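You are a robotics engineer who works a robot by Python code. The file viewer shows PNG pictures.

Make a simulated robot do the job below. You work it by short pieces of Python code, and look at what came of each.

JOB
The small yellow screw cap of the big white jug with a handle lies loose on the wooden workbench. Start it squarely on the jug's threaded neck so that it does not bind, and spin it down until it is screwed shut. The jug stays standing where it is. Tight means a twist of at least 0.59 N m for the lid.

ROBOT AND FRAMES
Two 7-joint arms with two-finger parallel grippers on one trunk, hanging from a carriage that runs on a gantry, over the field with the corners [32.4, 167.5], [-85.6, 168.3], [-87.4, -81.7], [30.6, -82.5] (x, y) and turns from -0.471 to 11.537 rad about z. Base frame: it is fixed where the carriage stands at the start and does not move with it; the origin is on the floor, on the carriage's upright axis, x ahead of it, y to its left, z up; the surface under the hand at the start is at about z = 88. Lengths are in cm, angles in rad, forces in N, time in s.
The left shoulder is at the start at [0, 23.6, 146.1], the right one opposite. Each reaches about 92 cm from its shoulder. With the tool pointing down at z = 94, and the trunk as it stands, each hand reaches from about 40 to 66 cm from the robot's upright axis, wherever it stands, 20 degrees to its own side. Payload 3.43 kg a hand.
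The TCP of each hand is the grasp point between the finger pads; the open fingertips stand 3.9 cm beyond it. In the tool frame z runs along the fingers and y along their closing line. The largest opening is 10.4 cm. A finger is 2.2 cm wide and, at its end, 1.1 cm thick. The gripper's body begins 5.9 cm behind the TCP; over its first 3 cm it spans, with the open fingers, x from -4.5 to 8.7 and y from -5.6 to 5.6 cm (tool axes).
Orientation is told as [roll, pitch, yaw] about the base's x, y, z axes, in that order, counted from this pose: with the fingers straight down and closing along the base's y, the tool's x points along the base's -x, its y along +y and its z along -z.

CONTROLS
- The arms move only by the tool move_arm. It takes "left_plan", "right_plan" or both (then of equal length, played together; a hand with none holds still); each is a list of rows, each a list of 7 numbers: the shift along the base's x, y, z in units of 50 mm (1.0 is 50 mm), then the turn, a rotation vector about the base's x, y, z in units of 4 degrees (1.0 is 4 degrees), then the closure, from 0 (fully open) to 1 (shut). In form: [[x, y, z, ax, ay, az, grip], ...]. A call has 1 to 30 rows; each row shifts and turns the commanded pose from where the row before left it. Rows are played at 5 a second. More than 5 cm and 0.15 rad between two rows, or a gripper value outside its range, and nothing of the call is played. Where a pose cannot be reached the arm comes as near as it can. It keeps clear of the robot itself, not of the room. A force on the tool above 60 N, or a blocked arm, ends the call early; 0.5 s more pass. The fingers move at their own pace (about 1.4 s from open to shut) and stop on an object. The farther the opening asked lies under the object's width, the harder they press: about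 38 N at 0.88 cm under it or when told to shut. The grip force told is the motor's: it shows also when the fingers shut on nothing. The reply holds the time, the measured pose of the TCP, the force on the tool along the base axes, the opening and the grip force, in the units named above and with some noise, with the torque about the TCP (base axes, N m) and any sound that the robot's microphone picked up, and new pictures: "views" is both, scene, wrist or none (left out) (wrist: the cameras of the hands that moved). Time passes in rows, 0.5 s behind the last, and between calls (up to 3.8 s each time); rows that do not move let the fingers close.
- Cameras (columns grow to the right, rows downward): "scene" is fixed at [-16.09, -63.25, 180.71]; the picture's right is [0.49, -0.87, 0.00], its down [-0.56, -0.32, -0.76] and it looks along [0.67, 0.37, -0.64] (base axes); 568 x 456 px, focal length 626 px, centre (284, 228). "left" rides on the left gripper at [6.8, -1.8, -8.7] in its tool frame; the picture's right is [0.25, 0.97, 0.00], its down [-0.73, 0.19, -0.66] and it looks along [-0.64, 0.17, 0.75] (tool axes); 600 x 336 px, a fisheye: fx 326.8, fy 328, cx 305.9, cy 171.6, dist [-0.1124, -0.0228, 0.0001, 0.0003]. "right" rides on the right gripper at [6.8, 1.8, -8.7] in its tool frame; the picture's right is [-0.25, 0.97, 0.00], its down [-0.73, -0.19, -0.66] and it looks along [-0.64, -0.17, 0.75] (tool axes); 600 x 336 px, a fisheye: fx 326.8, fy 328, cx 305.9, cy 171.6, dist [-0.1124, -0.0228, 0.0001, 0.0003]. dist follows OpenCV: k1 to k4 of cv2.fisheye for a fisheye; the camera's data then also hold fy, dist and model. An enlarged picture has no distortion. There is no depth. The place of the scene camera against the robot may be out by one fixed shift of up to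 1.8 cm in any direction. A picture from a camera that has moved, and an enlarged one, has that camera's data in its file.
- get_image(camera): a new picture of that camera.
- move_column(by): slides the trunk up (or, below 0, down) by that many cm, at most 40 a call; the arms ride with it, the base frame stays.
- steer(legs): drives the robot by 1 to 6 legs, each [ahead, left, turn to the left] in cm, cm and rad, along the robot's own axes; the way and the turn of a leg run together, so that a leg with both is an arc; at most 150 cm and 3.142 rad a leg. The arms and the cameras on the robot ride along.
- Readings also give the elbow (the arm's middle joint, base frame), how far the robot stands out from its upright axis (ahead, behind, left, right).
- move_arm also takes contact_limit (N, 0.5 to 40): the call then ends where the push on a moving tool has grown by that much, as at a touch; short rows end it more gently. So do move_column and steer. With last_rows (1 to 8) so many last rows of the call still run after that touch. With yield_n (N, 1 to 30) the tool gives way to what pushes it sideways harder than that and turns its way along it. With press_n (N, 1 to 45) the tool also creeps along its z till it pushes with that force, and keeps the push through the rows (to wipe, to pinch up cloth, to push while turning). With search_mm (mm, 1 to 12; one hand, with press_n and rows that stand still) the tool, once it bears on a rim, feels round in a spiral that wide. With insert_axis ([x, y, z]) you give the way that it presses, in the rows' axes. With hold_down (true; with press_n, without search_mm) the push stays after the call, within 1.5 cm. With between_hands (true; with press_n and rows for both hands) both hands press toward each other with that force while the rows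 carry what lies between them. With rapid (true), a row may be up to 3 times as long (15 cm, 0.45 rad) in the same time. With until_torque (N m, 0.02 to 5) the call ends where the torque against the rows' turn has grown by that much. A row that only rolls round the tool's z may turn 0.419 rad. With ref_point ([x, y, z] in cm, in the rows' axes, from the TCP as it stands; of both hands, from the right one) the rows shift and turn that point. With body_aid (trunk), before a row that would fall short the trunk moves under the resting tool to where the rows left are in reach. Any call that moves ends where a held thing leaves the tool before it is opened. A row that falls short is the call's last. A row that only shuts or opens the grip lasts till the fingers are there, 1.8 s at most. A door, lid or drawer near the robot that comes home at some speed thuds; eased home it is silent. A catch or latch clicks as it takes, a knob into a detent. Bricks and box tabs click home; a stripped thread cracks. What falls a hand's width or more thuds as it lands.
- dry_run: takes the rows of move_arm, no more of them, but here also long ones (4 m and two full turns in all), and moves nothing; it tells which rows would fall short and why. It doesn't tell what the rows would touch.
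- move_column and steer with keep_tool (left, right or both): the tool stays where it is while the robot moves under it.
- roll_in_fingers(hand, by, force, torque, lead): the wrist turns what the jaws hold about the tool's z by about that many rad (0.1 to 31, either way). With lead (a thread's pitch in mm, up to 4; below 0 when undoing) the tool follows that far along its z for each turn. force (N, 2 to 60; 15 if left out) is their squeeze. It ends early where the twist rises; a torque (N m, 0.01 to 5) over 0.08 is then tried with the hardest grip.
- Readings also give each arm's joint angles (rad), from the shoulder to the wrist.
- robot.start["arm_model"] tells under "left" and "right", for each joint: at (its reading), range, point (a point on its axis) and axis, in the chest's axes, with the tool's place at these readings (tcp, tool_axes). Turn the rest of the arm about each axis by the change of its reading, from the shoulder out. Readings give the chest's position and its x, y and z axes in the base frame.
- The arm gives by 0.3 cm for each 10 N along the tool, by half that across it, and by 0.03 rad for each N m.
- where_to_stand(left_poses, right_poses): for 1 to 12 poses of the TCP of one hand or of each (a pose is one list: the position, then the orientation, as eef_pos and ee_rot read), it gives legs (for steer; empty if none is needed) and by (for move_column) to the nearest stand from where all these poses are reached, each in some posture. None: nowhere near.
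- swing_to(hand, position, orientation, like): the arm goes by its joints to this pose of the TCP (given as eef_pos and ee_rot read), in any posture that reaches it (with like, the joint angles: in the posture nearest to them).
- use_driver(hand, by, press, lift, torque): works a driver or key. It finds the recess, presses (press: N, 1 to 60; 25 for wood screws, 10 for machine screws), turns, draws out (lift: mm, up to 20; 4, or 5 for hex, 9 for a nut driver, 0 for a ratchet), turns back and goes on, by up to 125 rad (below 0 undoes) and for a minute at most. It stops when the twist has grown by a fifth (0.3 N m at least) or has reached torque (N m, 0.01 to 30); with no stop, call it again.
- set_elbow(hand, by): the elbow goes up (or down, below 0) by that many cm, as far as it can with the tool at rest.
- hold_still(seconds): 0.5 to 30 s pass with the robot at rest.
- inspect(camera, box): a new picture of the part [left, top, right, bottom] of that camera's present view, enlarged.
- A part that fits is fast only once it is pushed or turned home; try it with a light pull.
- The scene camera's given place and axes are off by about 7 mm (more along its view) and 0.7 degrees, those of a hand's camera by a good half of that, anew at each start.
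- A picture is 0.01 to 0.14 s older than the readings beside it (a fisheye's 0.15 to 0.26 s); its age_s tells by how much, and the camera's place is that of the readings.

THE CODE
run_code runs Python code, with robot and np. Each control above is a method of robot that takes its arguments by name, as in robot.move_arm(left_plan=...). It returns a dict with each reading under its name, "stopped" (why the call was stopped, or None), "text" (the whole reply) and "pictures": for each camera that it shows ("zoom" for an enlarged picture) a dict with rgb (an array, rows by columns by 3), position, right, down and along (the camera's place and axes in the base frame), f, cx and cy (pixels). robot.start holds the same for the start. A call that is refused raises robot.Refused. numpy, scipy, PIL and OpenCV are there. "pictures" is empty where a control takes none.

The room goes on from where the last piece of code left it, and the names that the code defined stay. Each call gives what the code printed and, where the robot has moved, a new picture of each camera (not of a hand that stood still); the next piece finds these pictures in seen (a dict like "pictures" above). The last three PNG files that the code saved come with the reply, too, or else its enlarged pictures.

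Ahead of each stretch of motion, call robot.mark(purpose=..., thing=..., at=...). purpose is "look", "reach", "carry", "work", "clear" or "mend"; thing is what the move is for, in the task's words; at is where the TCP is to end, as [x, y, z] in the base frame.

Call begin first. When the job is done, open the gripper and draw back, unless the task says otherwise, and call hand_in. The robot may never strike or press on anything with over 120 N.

Request:
begin()

```text
The code runs in /workdir/runs/start0.
t: 0.0
left_eef_pos: [32.8, -2.99, 99.99]
left_ee_rot: [0.0, 0.0, 0.0]
left_contact_force: [-0.3, -0.2, 0.4]
left_ft_torque: [0.01, 0.02, 0.02]
left_grip_width: 10.4
left_grip_force: 0.1
left_joint angles: [-0.682, -0.276, 0.632, 1.442, 0.812, -2.255, 1.494]
left_elbow: [3.64, 20.65, 116.71]
right_eef_pos: [35.93, -41.6, 99.91]
right_ee_rot: [-0.001, -0.001, 0.0]
right_contact_force: [-1.2, 0.3, -0.5]
right_ft_torque: [-0.04, 0.01, 0.01]
right_grip_width: 10.43
right_grip_force: 0.1
right_joint angles: [0.464, -0.265, 0.476, 1.62, 2.295, 2.311, 1.829]
right_elbow: [2.65, -24.69, 115.4]
trunk travel left (down, up): [-47.4, 16.6]
robot x, y, heading: [-0.15, -0.04, -0.002]
stands out: [41.6, 11.9, 34.6, 48.2]
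chest position: [0.02, -0.03, 146.06]
chest axes: [[1.0, 0.0, 0.0], [0.0, 1.0, 0.0], [0.0, 0.0, 1.0]]
at 0 s; pictures: scene, right, left
```

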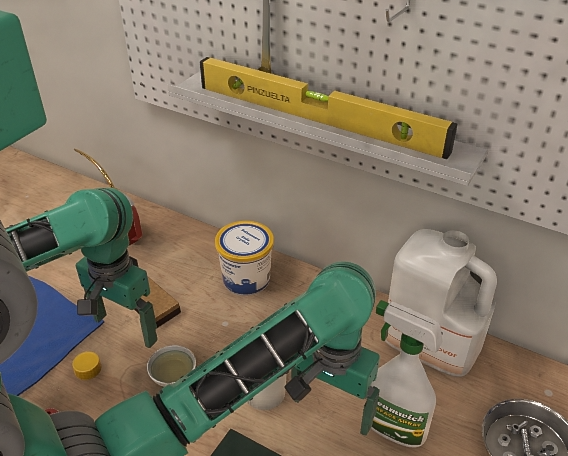

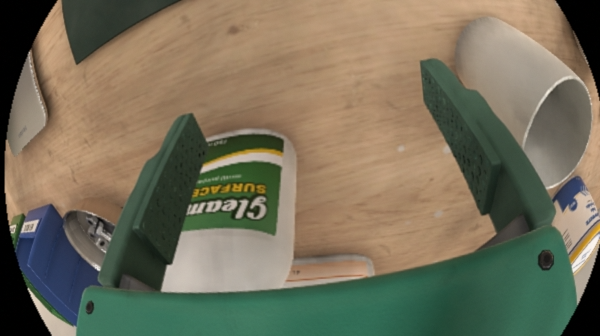

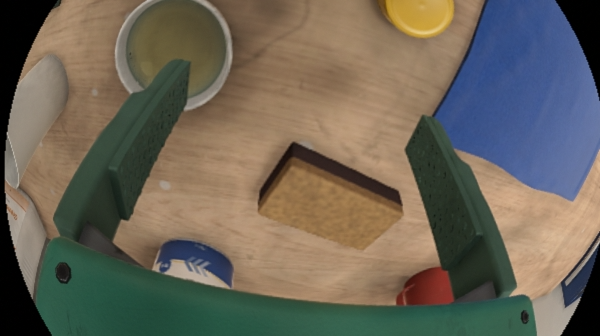

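```python
import json
print(robot.start.keys())
print(json.dumps(robot.start['arm_model'],default=lambda o:np.asarray(o).tolist()))
from PIL import Image
def save(p,n): Image.fromarray(np.asarray(p['rgb']).astype(np.uint8)).save(n)
for k,p in robot.start['pictures'].items():
    print(k,{a:b for a,b in p.items() if a!='rgb'})
r=robot.inspect(camera='scene',box=[360,205,530,385]); zj=r['pictures']['zoom']; save(zj,'a.png')
print({a:b for a,b in zj.items() if a!='rgb'}, zj['rgb'].shape)
r=robot.inspect(camera='scene',box=[40,325,130,405]); zc=r['pictures']['zoom']; save(zc,'b.png')
r=robot.inspect(camera='scene',box=[410,210,500,290]); zn=r['pictures']['zoom']; save(zn,'c.png')
```

```text
dict_keys(['stopped', 'text', 't', 'left_eef_pos', 'left_ee_rot', 'left_contact_force', 'left_ft_torque', 'left_grip_width', 'left_grip_force', 'left_joint angles', 'left_elbow', 'right_eef_pos', 'right_ee_rot', 'right_contact_force', 'right_ft_torque', 'right_grip_width', 'right_grip_force', 'right_joint angles', 'right_elbow', 'trunk travel left (down, up)', 'robot x, y, heading', 'stands out', 'chest position', 'chest axes', 'pictures', 'arm_model'])
{"left": {"at": [-0.68207, -0.27541, 0.63129, 1.44112, 0.81175, -2.25549, 1.49383], "range": [[-1.8675, 1.8675], [-1.15192, 2.16421], [-0.45379, 1.65806], [0.03491, 2.56563], [-2.86234, 2.86234], [-2.86234, 2.86234], [-3.00197, 3.00197]], "point": [[0.0, 23.59, 10.28], [0.0, 23.59, 0.0], [-3.41, 26.36, -15.56], [3.69, 20.6, -29.41], [13.46, 12.66, -30.36], [32.83, -3.07, -24.62], [32.83, -3.07, -31.62]], "axis": [[0.0, 0.0, 1.0], [-0.6304, -0.7763, 0.0], [-0.6304, -0.7763, 0.0], [-0.6304, -0.7763, 0.0], [-0.7565, 0.6143, -0.2242], [-0.8634, -0.0666, 0.5001], [-0.0001, 0.0001, 1.0]], "slides": [false, false, false, false, false, false, false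], "tcp": [32.84, -3.07, -46.07], "tool_axes": [[-1.0, -0.0001, -0.0001], [-0.0001, 1.0, -0.0001], [0.0001, -0.0001, -1.0]]}, "right": {"at": [0.46496, -0.26616, 0.47613, 1.61932, 2.29441, 2.31029, 1.82945], "range": [[-1.8675, 1.8675], [-1.15192, 2.16421], [-0.45379, 1.65806], [0.03491, 2.56563], [-2.86234, 2.86234], [-2.86234, 2.86234], [-3.00197, 3.00197]], "point": [[0.0, -23.59, 10.28], [0.0, -23.59, 0.0], [-3.8, -21.68, -15.6], [2.49, -24.84, -30.63], [13.76, -30.5, -31.18], [35.89, -41.6, -24.63], [35.9, -41.59, -31.63]], "axis": [[0.0, 0.0, -1.0], [-0.4484, -0.8938, 0.0], [-0.4484, -0.8938, 0.0], [-0.4484, -0.8938, 0.0], [0.8641, -0.4335, 0.2556], [0.8376, 0.2212, -0.4996], [0.0007, 0.0003, -1.0]], "slides": [false, false, false, false, false, false, false], "tcp": [35.91, -41.59, -46.08], "tool_axes": [[-1.0, 0.0005, -0.0007], [0.0005, 1.0, 0.0003], [0.0007, 0.0003, -1.0]]}}
scene {'position': array([-16.09, -63.25, 180.71]), 'right': array([ 0.4903, -0.8716,  0.    ]), 'down': array([-0.5621, -0.3162, -0.7643]), 'along': array([ 0.6661,  0.3747, -0.6449]), 'f': 626.4, 'cx': 284.0, 'cy': 228.0, 'age_s': 0.046}
right {'position': array([ 29.05, -39.91, 108.63]), 'right': array([0.2541, 0.9672, 0.0011]), 'down': array([ 0.7285, -0.1923,  0.6576]), 'along': array([ 0.6362, -0.1663, -0.7534]), 'f': 326.8, 'cx': 305.9, 'cy': 171.6, 'fy': 328.0, 'dist': array([-1.124e-01, -2.280e-02,  1.000e-04,  3.000e-04]), 'model': 'fisheye', 'age_s': 0.219}
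left {'position': array([ 26.02,  -4.86, 108.62]), 'right': array([-2.534e-01,  9.674e-01,  8.000e-04]), 'down': array([0.7291, 0.1904, 0.6574]), 'along': array([ 0.6358,  0.1671, -0.7535]), 'f': 326.8, 'cx': 305.9, 'cy': 171.6, 'fy': 328.0, 'dist': array([-1.124e-01, -2.280e-02,  1.000e-04,  3.000e-04]), 'model': 'fisheye', 'age_s': 0.182}
{'position': array([-16.09, -63.25, 180.71]), 'right': array([ 0.4903, -0.8716,  0.    ]), 'down': array([-0.5621, -0.3162, -0.7643]), 'along': array([ 0.6661,  0.3747, -0.6449]), 'f': 1586.9, 'cx': -123.9, 'cy': 58.3, 'age_s': 0.046} (456, 568, 3)
at 0 s; pictures: a.png, b.png, c.png
```

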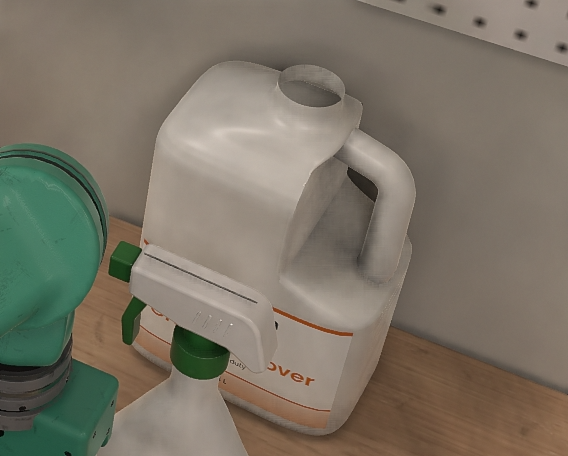

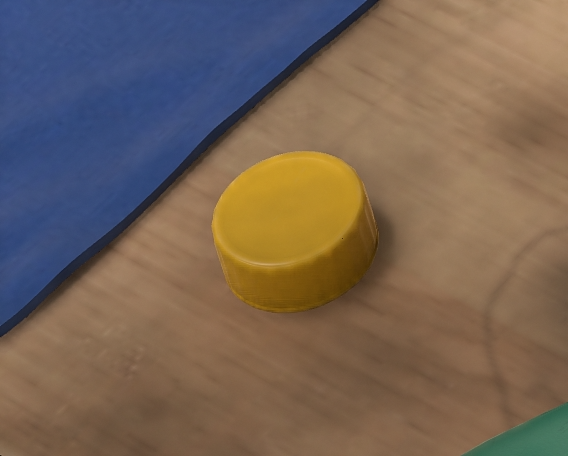

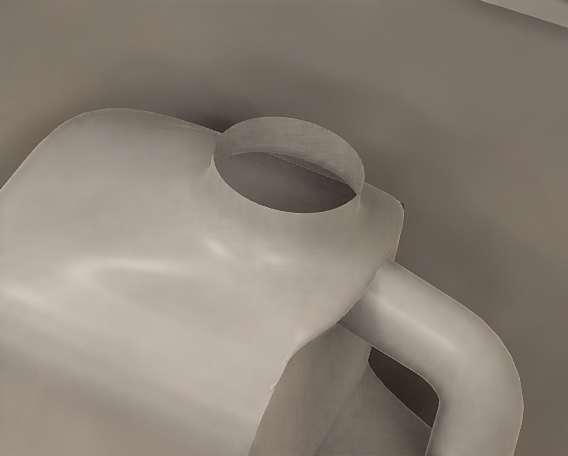

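```python
import cv2
from scipy.spatial.transform import Rotation as Rot
from scipy.optimize import least_squares
def ray(p,u,v):
    if p.get('model')=='fisheye':
        K=np.array([[p['f'],0,p['cx']],[0,p['fy'],p['cy']],[0,0,1.]])
        x,y=cv2.fisheye.undistortPoints(np.array([[[u,v]]],float),K,np.array(p['dist'],float))[0,0]
    else:
        x,y=(u-p['cx'])/p['f'],(v-p['cy'])/p['f']
    d=x*np.array(p['right'])+y*np.array(p['down'])+np.array(p['along'])
    return np.array(p['position'],float),d/np.linalg.norm(d)
def onz(p,u,v,z):
    o,d=ray(p,u,v); return o+d*(z-o[2])/d[2]
def proj(p,X):
    X=np.atleast_2d(np.array(X,float))-p['position']
    c=np.stack([X@p['right'],X@p['down'],X@p['along']],1)
    if p.get('model')=='fisheye':
        r=np.hypot(c[:,0],c[:,1]); th=np.arctan2(r,c[:,2]); k=p['dist']
        td=th*(1+k[0]*th**2+k[1]*th**4+k[2]*th**6+k[3]*th**8)
        return np.stack([p['cx']+p['f']*td*c[:,0]/r,p['cy']+p['fy']*td*c[:,1]/r],1)
    return np.stack([p['cx']+p['f']*c[:,0]/c[:,2],p['cy']+p['f']*c[:,1]/c[:,2]],1)
def tri(*rs):
    A=np.zeros((3,3));b=np.zeros(3)
    for o,d in rs:
        M=np.eye(3)-np.outer(d,d);A+=M;b+=M@o
    X=np.linalg.solve(A,b)
    return X,[np.linalg.norm(np.cross(X-o,d)) for o,d in rs]
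np.set_printoptions(precision=3,suppress=True)
S=robot.start['pictures']['scene'];L0=robot.start['pictures']['left'];R0=robot.start['pictures']['right']
r=robot.inspect(camera='left',box=[350,0,490,90]); zl=r['pictures']['zoom']; save(zl,'a.png')
print({a:b for a,b in zl.items() if a!='rgb'}, zl['rgb'].shape)
for z in (88,89,90,91):
    print(z,onz(zc,288,208,z),onz(L0,420,3,z), np.linalg.norm(onz(zc,214,228,z)-onz(zc,362,190,z)))
print('jug base', [onz(zj,u,v,88) for u,v in [(135,352),(240,408),(325,436),(350,420)]])
for z in (108,110,112,114,116,118): print(z,onz(zn,289,165,z),np.linalg.norm(onz(zn,214,155,z)-onz(zn,365,176,z)))
print('spray base',[onz(S,u,v,88) for u,v in [(375,432),(415,449),(428,440)]])
print('wall',[onz(S,u,v,88) for u,v in [(0,146),(200,220),(567,367)]])
r=robot.inspect(camera='scene',box=[284,200,568,456]); z2=r['pictures']['zoom']; save(z2,'b.png')
r=robot.inspect(camera='scene',box=[0,200,300,456]); z3=r['pictures']['zoom']; save(z3,'c.png')
```

```text
{'position': array([ 26.02,  -4.86, 108.62]), 'right': array([-0.253,  0.967,  0.001]), 'down': array([0.729, 0.19 , 0.657]), 'along': array([ 0.636,  0.167, -0.753]), 'f': 871.1, 'cx': -122.3, 'cy': 747.4, 'age_s': 0.182} (600, 600, 3)
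88 [28.798  3.688 88.   ] [27.114  3.309 88.   ] 4.643499500322681
89 [28.314  2.966 89.   ] [27.061  2.913 89.   ] 4.5934132151288205
90 [27.83   2.244 90.   ] [27.008  2.517 90.   ] 4.543326929934954
91 [27.346  1.522 91.   ] [26.955  2.121 91.   ] 4.493240644741108
jug base [array([ 59.608, -42.738,  88.   ]), array([ 58.534, -51.264,  88.   ]), array([ 59.15, -57.32,  88.  ]), array([ 61.373, -58.458,  88.   ])]
108 [ 71.261 -48.888 108.   ] 4.571477022663671
110 [ 68.858 -49.283 110.   ] 4.445731539988285
112 [ 66.456 -49.678 112.   ] 4.3199860573128985
114 [ 64.053 -50.073 114.   ] 4.1942405746375035
116 [ 61.65  -50.468 116.   ] 4.0684950919621174
118 [ 59.247 -50.863 118.   ] 3.942749609286736
spray base [array([ 41.401, -48.199,  88.   ]), array([ 41.725, -55.053,  88.   ]), array([ 44.3  , -56.343,  88.   ])]
wall [array([71.948, 74.792, 88.   ]), array([72.59 ,  9.095, 88.   ]), array([ 70.744, -73.408,  88.   ])]
at 0 s; pictures: a.png, b.png, c.png
```

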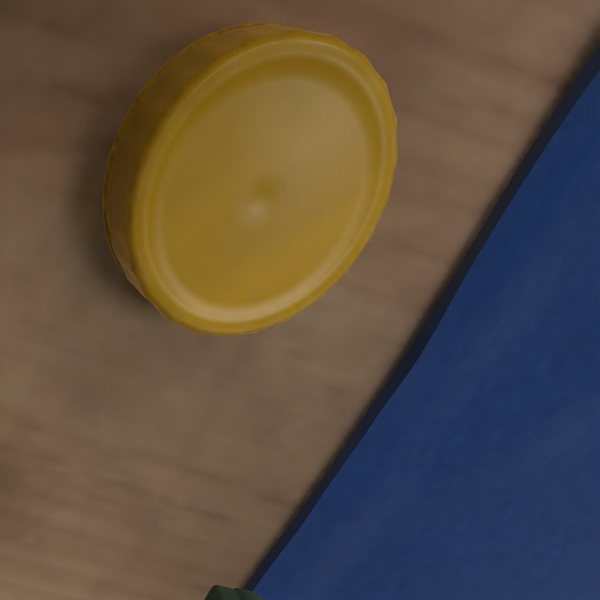

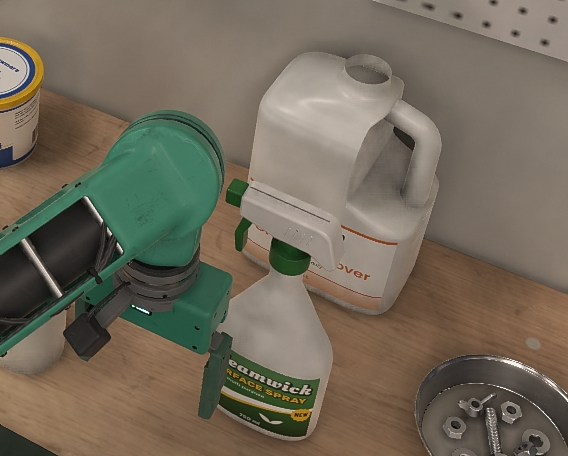

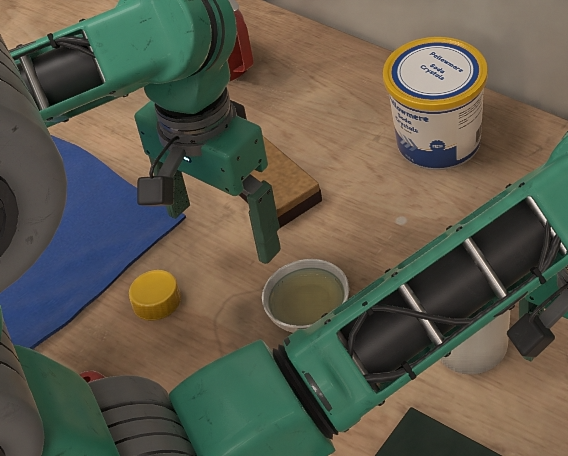

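```python
r=robot.inspect(camera='scene',box=[380,90,568,260]); z4=r['pictures']['zoom']; save(z4,'a.png')
r=robot.inspect(camera='scene',box=[100,0,340,200]); z5=r['pictures']['zoom']; save(z5,'b.png')
r=robot.get_image(camera='scene'); S1=r['pictures']['scene']
Image.fromarray(S1['rgb']).resize((1136,912),Image.LANCZOS).save('c.png')
```

```text
at 0 s; pictures: a.png, b.png, c.png
```

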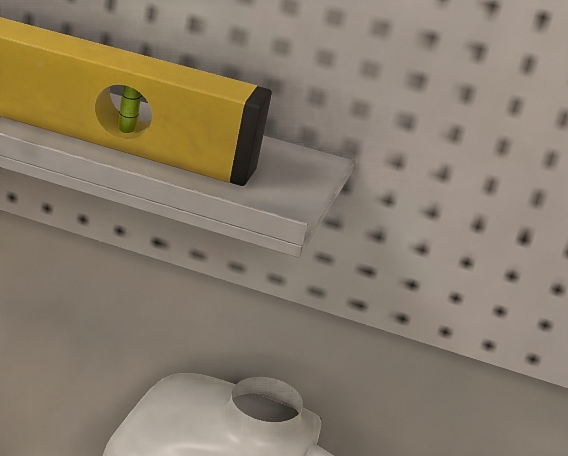

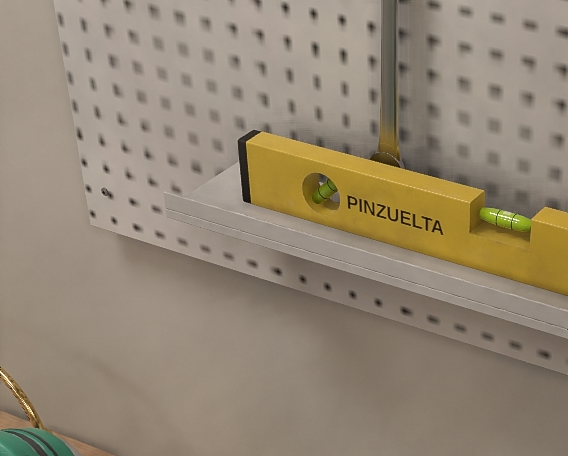

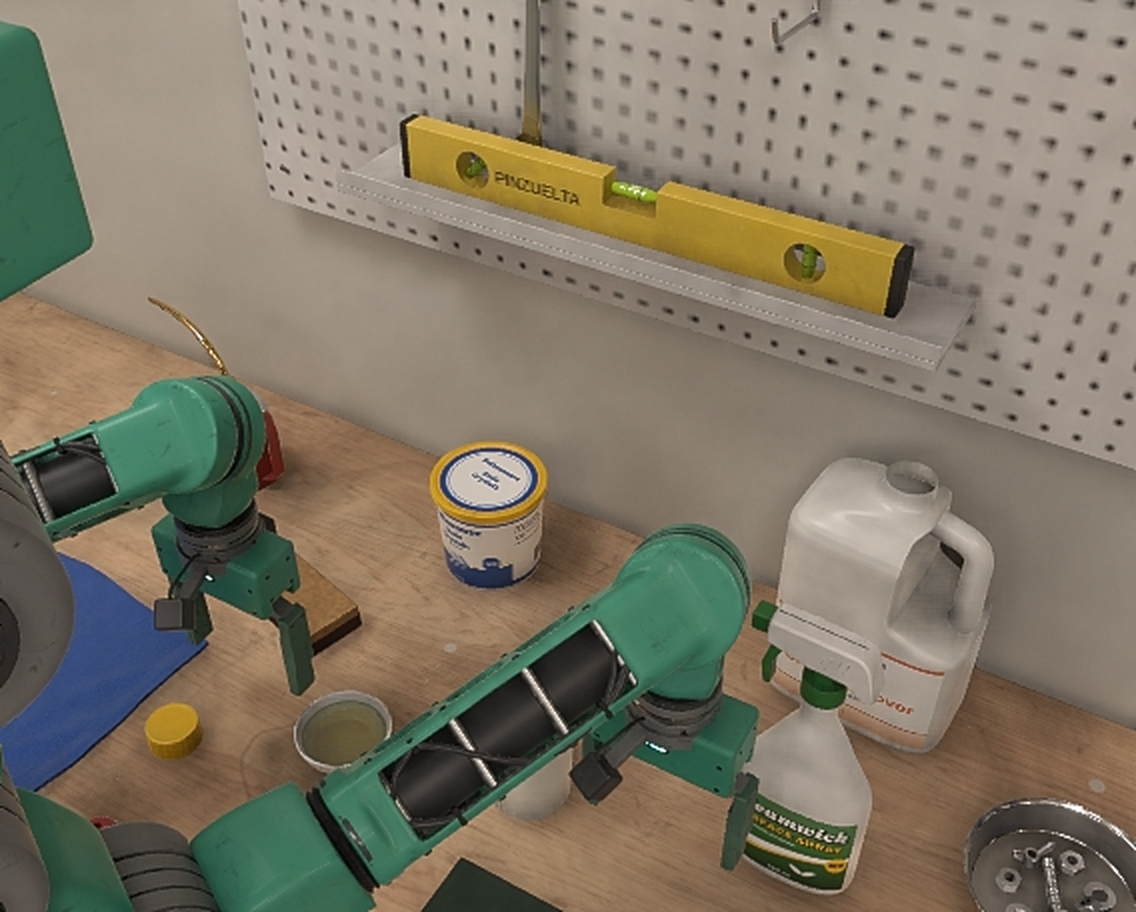

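```python
def onx(p,u,v,x):
    o,d=ray(p,u,v); return o+d*(x-o[0])/d[0]
H=[(12,197),(47,208),(83,219),(120,231),(158,243),(197,255),(236,267),(276,279),(316,292),(358,305),(402,318),(445,331),(489,345),(533,359)]
for x in (70,72,75,80):
    P=np.array([onx(z4,u,v,x) for u,v in H]); print(x,(P[-1]-P[0])/13, 'shelf back',onx(z4,356,160,x), 'front',onz(z4,302,248,onx(z4,356,160,x)[2]), 'vert',onx(z4,533,359,x)-onx(z4,557,289,x))
print('left fingertip', proj(z3,[[32.8,-2.99-5.2,96.1],[32.8-1.1,-2.99-6.3,96.1],[32.8+1.1,-2.99-6.3,96.1],[32.8-1.1,-2.99+5.2,96.1],[32.8+1.1,-2.99+5.2,96.1]]))
print('right fingertip', proj(z2,[[35.93-1.1,-41.6-5.2,96.0],[35.93-1.1,-41.6-6.3,96.0],[35.93+1.1,-41.6-6.3,96.0]]))
r=robot.inspect(camera='scene',box=[75,270,175,355]); z6=r['pictures']['zoom']
r=robot.inspect(camera='scene',box=[320,360,420,445]); z7=r['pictures']['zoom']
def overlay(p,pts,n,lines=None):
    im=np.ascontiguousarray(p['rgb']).copy()
    for u,v in proj(p,pts): cv2.circle(im,(int(round(u*16)),int(round(v*16))),20,(255,0,0),-1,cv2.LINE_AA,4)
    Image.fromarray(im).save(n)
def tips(c): return [[c[0]+a,c[1]+b,c[2]-3.9] for a in(-1.1,1.1) for b in (-6.3,-5.2,5.2,6.3)]
overlay(z6,tips([32.8,-2.99,99.99]),'a.png');overlay(z7,tips([35.93,-41.6,99.91]),'b.png')
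```

```text
70 [ 0.    -2.54  -0.023] shelf back [ 70.    -50.861 127.983] front [ 60.109 -50.678 127.983] vert [-0.    -0.069 -5.087]
72 [ 0.    -2.599 -0.023] shelf back [ 72.    -50.573 126.758] front [ 61.879 -50.386 126.758] vert [ 0.    -0.071 -5.205]
75 [-0.    -2.687 -0.024] shelf back [ 75.    -50.141 124.92 ] front [ 64.534 -49.948 124.92 ] vert [ 0.    -0.073 -5.382]
80 [ 0.    -2.835 -0.026] shelf back [ 80.    -49.422 121.858] front [ 68.96  -49.217 121.858] vert [ 0.    -0.077 -5.678]
left fingertip [[257.194 254.671]
 [258.913 266.981]
 [273.397 251.272]
 [167.682 221.971]
 [182.801 207.451]]
right fingertip [[187.312 414.174]
 [199.204 419.882]
 [209.674 399.812]]
at 0 s; pictures: a.png, b.png
```

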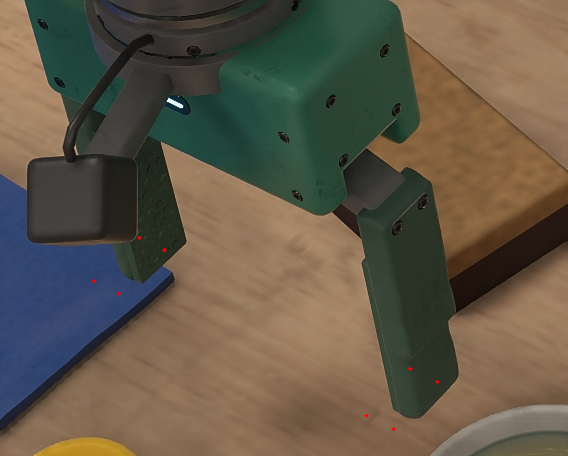

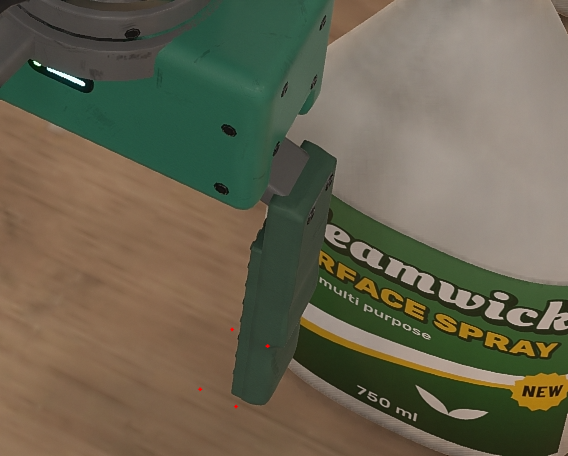

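```python
r=robot.inspect(camera='right',box=[260,200,400,320]); zr=r['pictures']['zoom']; save(zr,'a.png')
r=robot.inspect(camera='right',box=[0,150,150,336]); zr2=r['pictures']['zoom']; save(zr2,'b.png')
r=robot.inspect(camera='scene',box=[420,245,520,385]); z8=r['pictures']['zoom']; save(z8,'c.png')
```

```text
at 0 s; pictures: a.png, b.png, c.png
```

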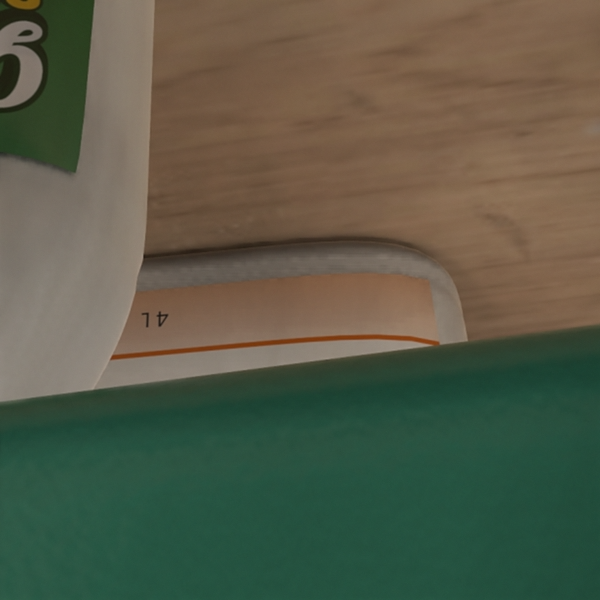

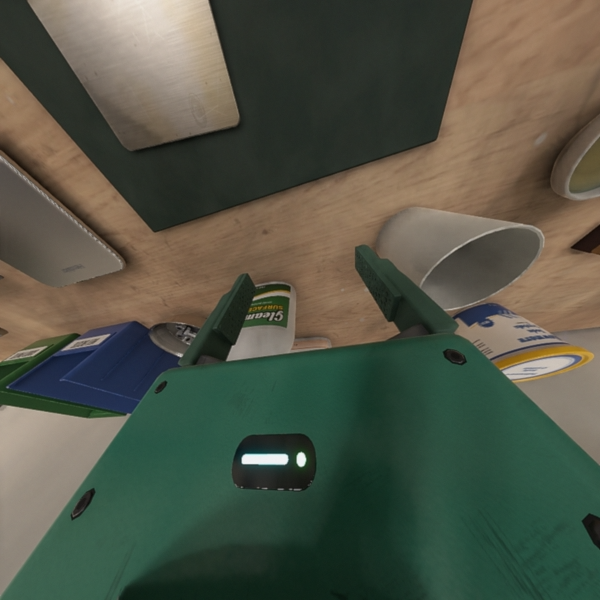

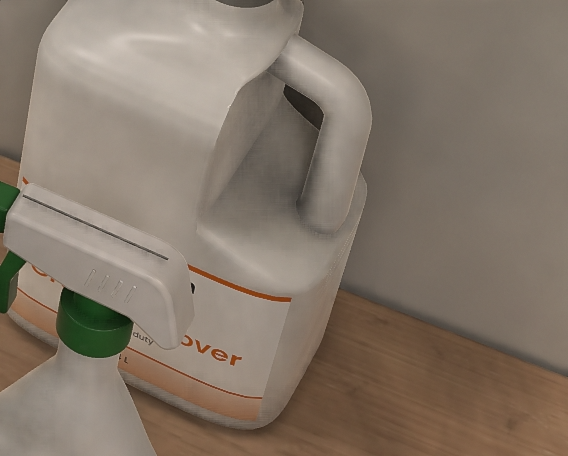

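```python
print('L',tri(ray(zr,146,319),ray(z8,127,360)))
print('jug base R',[onz(zr,u,v,88.3) for u,v in [(150,257),(250,246),(340,240),(400,245),(440,265)]])
print('orange line R',[onz(zr,u,v,92) for u,v in [(115,357),(250,345),(380,336),(438,343)]])
print('mat corner',tri(ray(zr2,437,139),ray(z3,412,407)))
print('spot',tri(ray(L0,165,185),ray(z3,401,220)))
print('cloth',tri(ray(L0,440,141),ray(z3,185,217)))
print('block',tri(ray(L0,259,210),ray(z3,319,183)))
print('spray base R',[onz(R0,u,v,88.2) for u,v in [(207,139),(240,129),(275,130),(293,145)]])
print('cup',[onz(R0,u,v,88.2) for u,v in [(458,45),(475,19),(500,20)]], [onz(zr2,u,v,98) for u,v in [(420,290),(545,235),(480,228),(480,302)]])
print('bins',[onz(zr2,u,v,88.2) for u,v in [(140,322),(75,335),(160,323)]])
print('dish',[onz(S,u,v,91) for u,v in [(483,430),(525,402)]])
for x in (61,62,63,64):
    print(x,'neck',onx(zn,289,165,x),'handle',[onx(z8,u,v,x) for u,v in [(290,60),(345,100),(338,160),(322,215)]])
for x in (43,44,45,46):
    print(x,'spray',[onx(zj,u,v,x) for u,v in [(198,352),(122,258),(150,250),(265,300),(270,365)]])
print('shoulder',onx(z8,320,280,59), onz(z8,365,185,onx(z8,320,280,59)[2]))
```

```text
L (array([ 59.571, -49.495,  89.193]), [np.float64(0.2680200505565929), np.float64(0.26802005055656136)])
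jug base R [array([ 58.212, -48.795,  88.3  ]), array([ 58.418, -45.875,  88.3  ]), array([ 58.787, -43.33 ,  88.3  ]), array([ 59.468, -41.713,  88.3  ]), array([ 60.765, -40.731,  88.3  ])]
orange line R [array([ 57.036, -49.314,  92.   ]), array([ 57.359, -45.773,  92.   ]), array([ 57.785, -42.462,  92.   ]), array([ 58.503, -41.071,  92.   ])]
mat corner (array([ 29.555, -27.582,  89.752]), [np.float64(0.21270562902112516), np.float64(0.2127056290211161)])
spot (array([ 49.401, -13.167,  87.242]), [np.float64(0.08569747020571407), np.float64(0.08569747020571625)])
cloth (array([54.672, 30.884, 57.563]), [np.float64(0.8350868013758264), np.float64(0.8350868013758248)])
block (array([47.951, -3.396, 89.293]), [np.float64(0.1477342202145795), np.float64(0.14773422021457164)])
spray base R [array([ 40.967, -51.17 ,  88.2  ]), array([ 40.863, -48.188,  88.2  ]), array([ 41.692, -45.619,  88.2  ]), array([ 43.401, -44.694,  88.2  ])]
cup [array([ 37.457, -30.799,  88.2  ]), array([ 35.376, -28.985,  88.2  ]), array([ 35.399, -26.401,  88.2  ])] [array([ 39.746, -30.882,  98.   ]), array([ 36.54 , -23.624,  98.   ]), array([ 34.803, -28.414,  98.   ]), array([ 43.024, -24.481,  98.   ])]
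bins [array([ 43.55 , -80.801,  88.2  ]), array([  43.295, -101.19 ,   88.2  ]), array([ 44.974, -76.776,  88.2  ])]
dish [array([ 48.382, -63.669,  91.   ]), array([ 57.021, -68.323,  91.   ])]
61 neck [ 61.    -50.575 116.541] handle [array([ 61.   , -53.83 , 112.815]), array([ 61.   , -56.778, 111.531]), array([ 61.   , -57.259, 107.621]), array([ 61.   , -57.281, 103.633])]
62 neck [ 62.    -50.41  115.709] handle [array([ 62.   , -53.708, 111.934]), array([ 62.   , -56.694, 110.634]), array([ 62.   , -57.182, 106.673]), array([ 62.   , -57.204, 102.633])]
63 neck [ 63.    -50.246 114.876] handle [array([ 63.   , -53.586, 111.054]), array([ 63.   , -56.61 , 109.737]), array([ 63.   , -57.104, 105.725]), array([ 63.   , -57.126, 101.633])]
64 neck [ 64.    -50.082 114.044] handle [array([ 64.   , -53.463, 110.173]), array([ 64.   , -56.526, 108.839]), array([ 64.   , -57.026, 104.777]), array([ 64.   , -57.049, 100.633])]
43 spray [array([ 43.  , -50.8 , 110.47]), array([ 43.   , -45.66 , 115.481]), array([ 43.   , -47.148, 116.912]), array([ 43.   , -53.725, 116.504]), array([ 43.   , -54.79 , 111.749])]
44 spray [array([ 44.   , -50.59 , 109.281]), array([ 44.   , -45.362, 114.377]), array([ 44.   , -46.876, 115.832]), array([ 44.   , -53.564, 115.417]), array([ 44.   , -54.647, 110.582])]
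45 spray [array([ 45.   , -50.379, 108.092]), array([ 45.   , -45.064, 113.274]), array([ 45.   , -46.603, 114.753]), array([ 45.   , -53.403, 114.33 ]), array([ 45.   , -54.503, 109.415])]
46 spray [array([ 46.   , -50.168, 106.904]), array([ 46.   , -44.767, 112.17 ]), array([ 46.   , -46.331, 113.673]), array([ 46.   , -53.242, 113.244]), array([ 46.   , -54.36 , 108.248])]
shoulder [ 59.    -58.24  101.224] [ 66.636 -58.484 101.224]
at 0 s; pictures: none, as the robot has not moved
```

```python
r=robot.inspect(camera='scene',box=[20,180,200,355]); zA=r['pictures']['zoom']
r=robot.inspect(camera='scene',box=[240,255,420,445]); zB=r['pictures']['zoom']
def up(p,n,s=2,pts=None,crop=None):
    im=cv2.resize(np.ascontiguousarray(p['rgb']),None,fx=s,fy=s,interpolation=cv2.INTER_CUBIC)
    if pts is not None:
        for u,v in proj(p,pts):
            if abs(u)<5000 and abs(v)<5000: cv2.circle(im,(int(round(u*s*16)),int(round(v*s*16))),24,(255,0,0),-1,cv2.LINE_AA,4)
    if crop: im=im[int(crop[1]*s):int(crop[3]*s),int(crop[0]*s):int(crop[2]*s)]
    Image.fromarray(im).save(n)
up(zA,'a.png');up(zB,'b.png')
up(L0,'c.png',2,tips([32.8,-2.99,99.99]))
```

```text
at 0 s; pictures: a.png, b.png, c.png
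```

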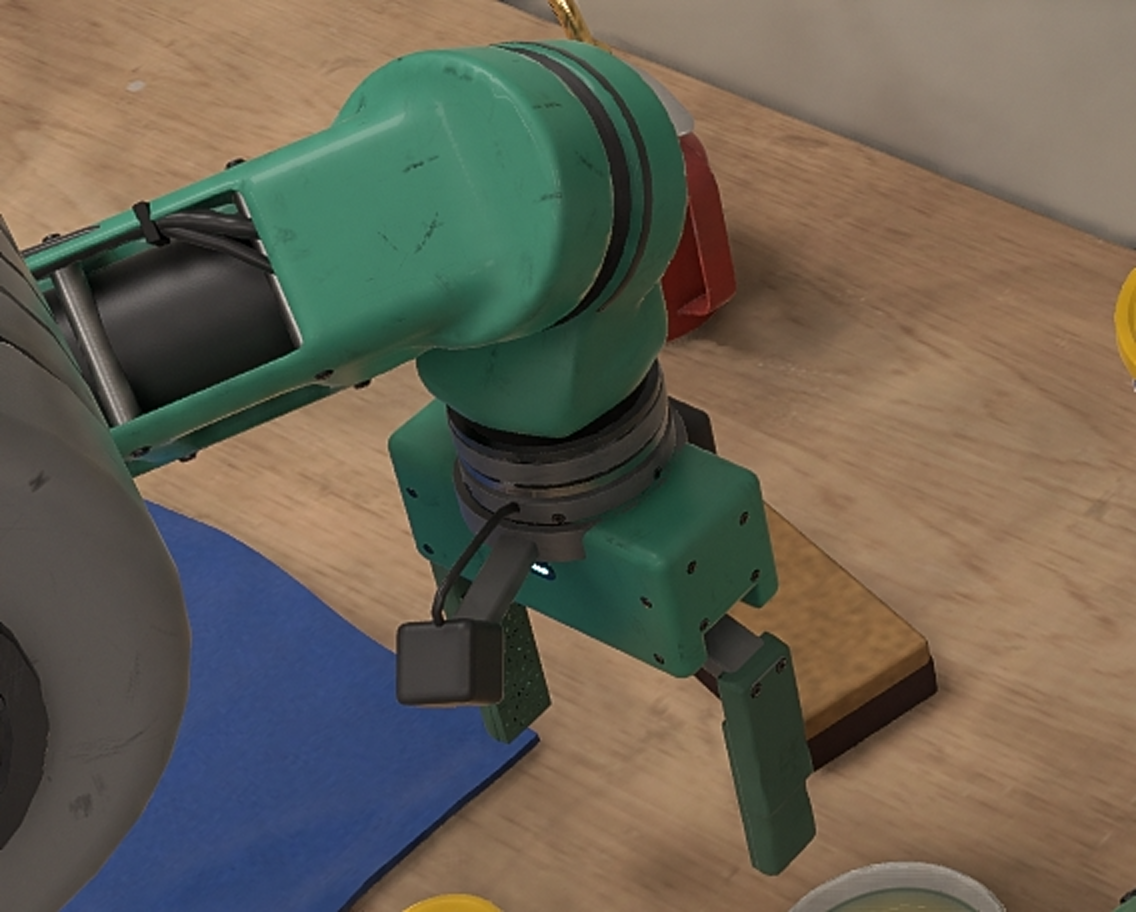

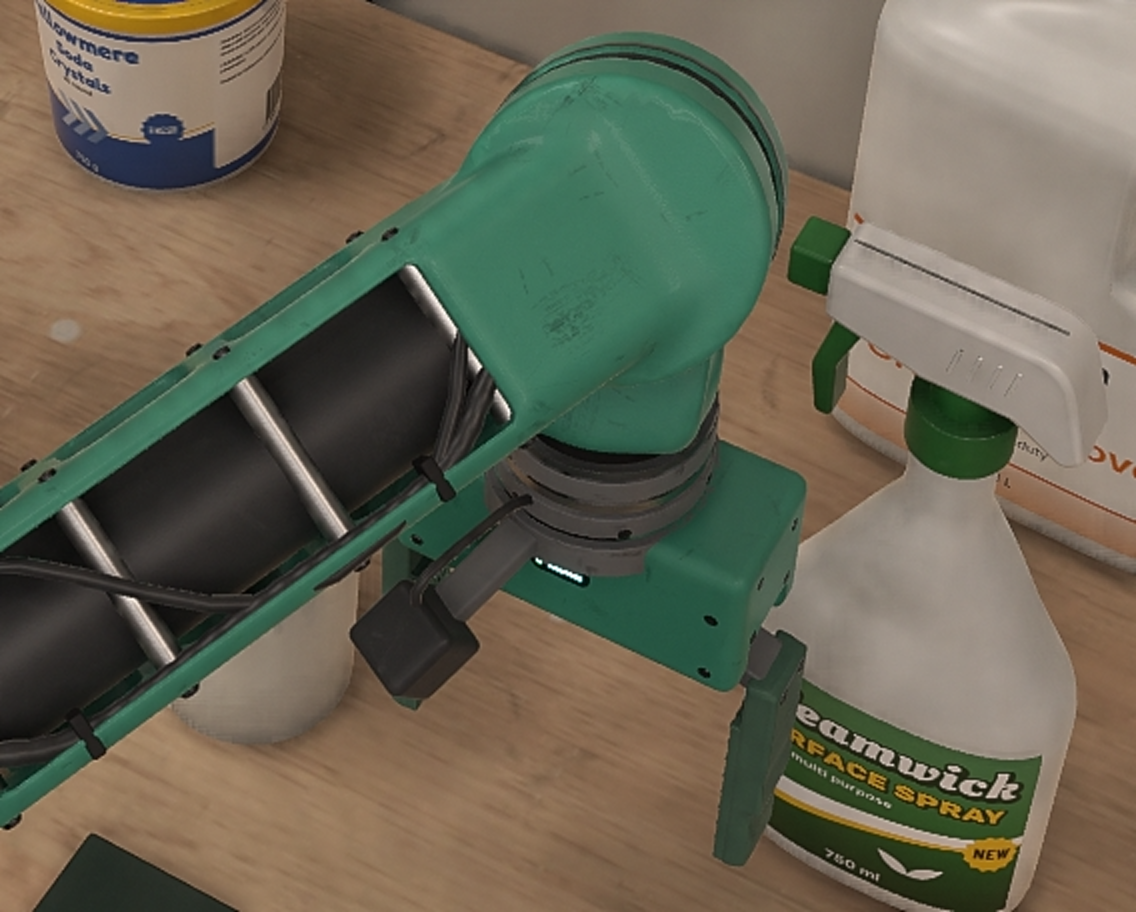

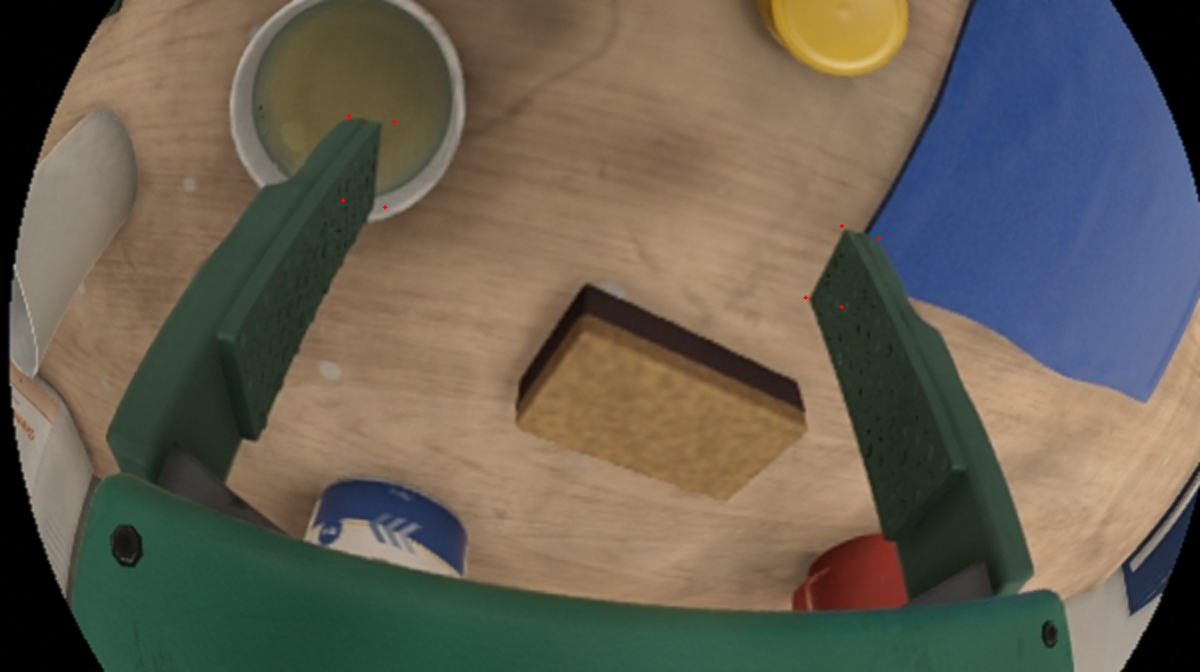

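```python
r=robot.inspect(camera='left',box=[120,0,400,290]); zL=r['pictures']['zoom']; up(zL,'a.png')
r=robot.inspect(camera='right',box=[180,110,330,290]); zR=r['pictures']['zoom']; up(zR,'b.png')
r=robot.inspect(camera='scene',box=[360,355,470,455]); zS=r['pictures']['zoom']; up(zS,'c.png')
```

```text
at 0 s; pictures: a.png, b.png, c.png
```

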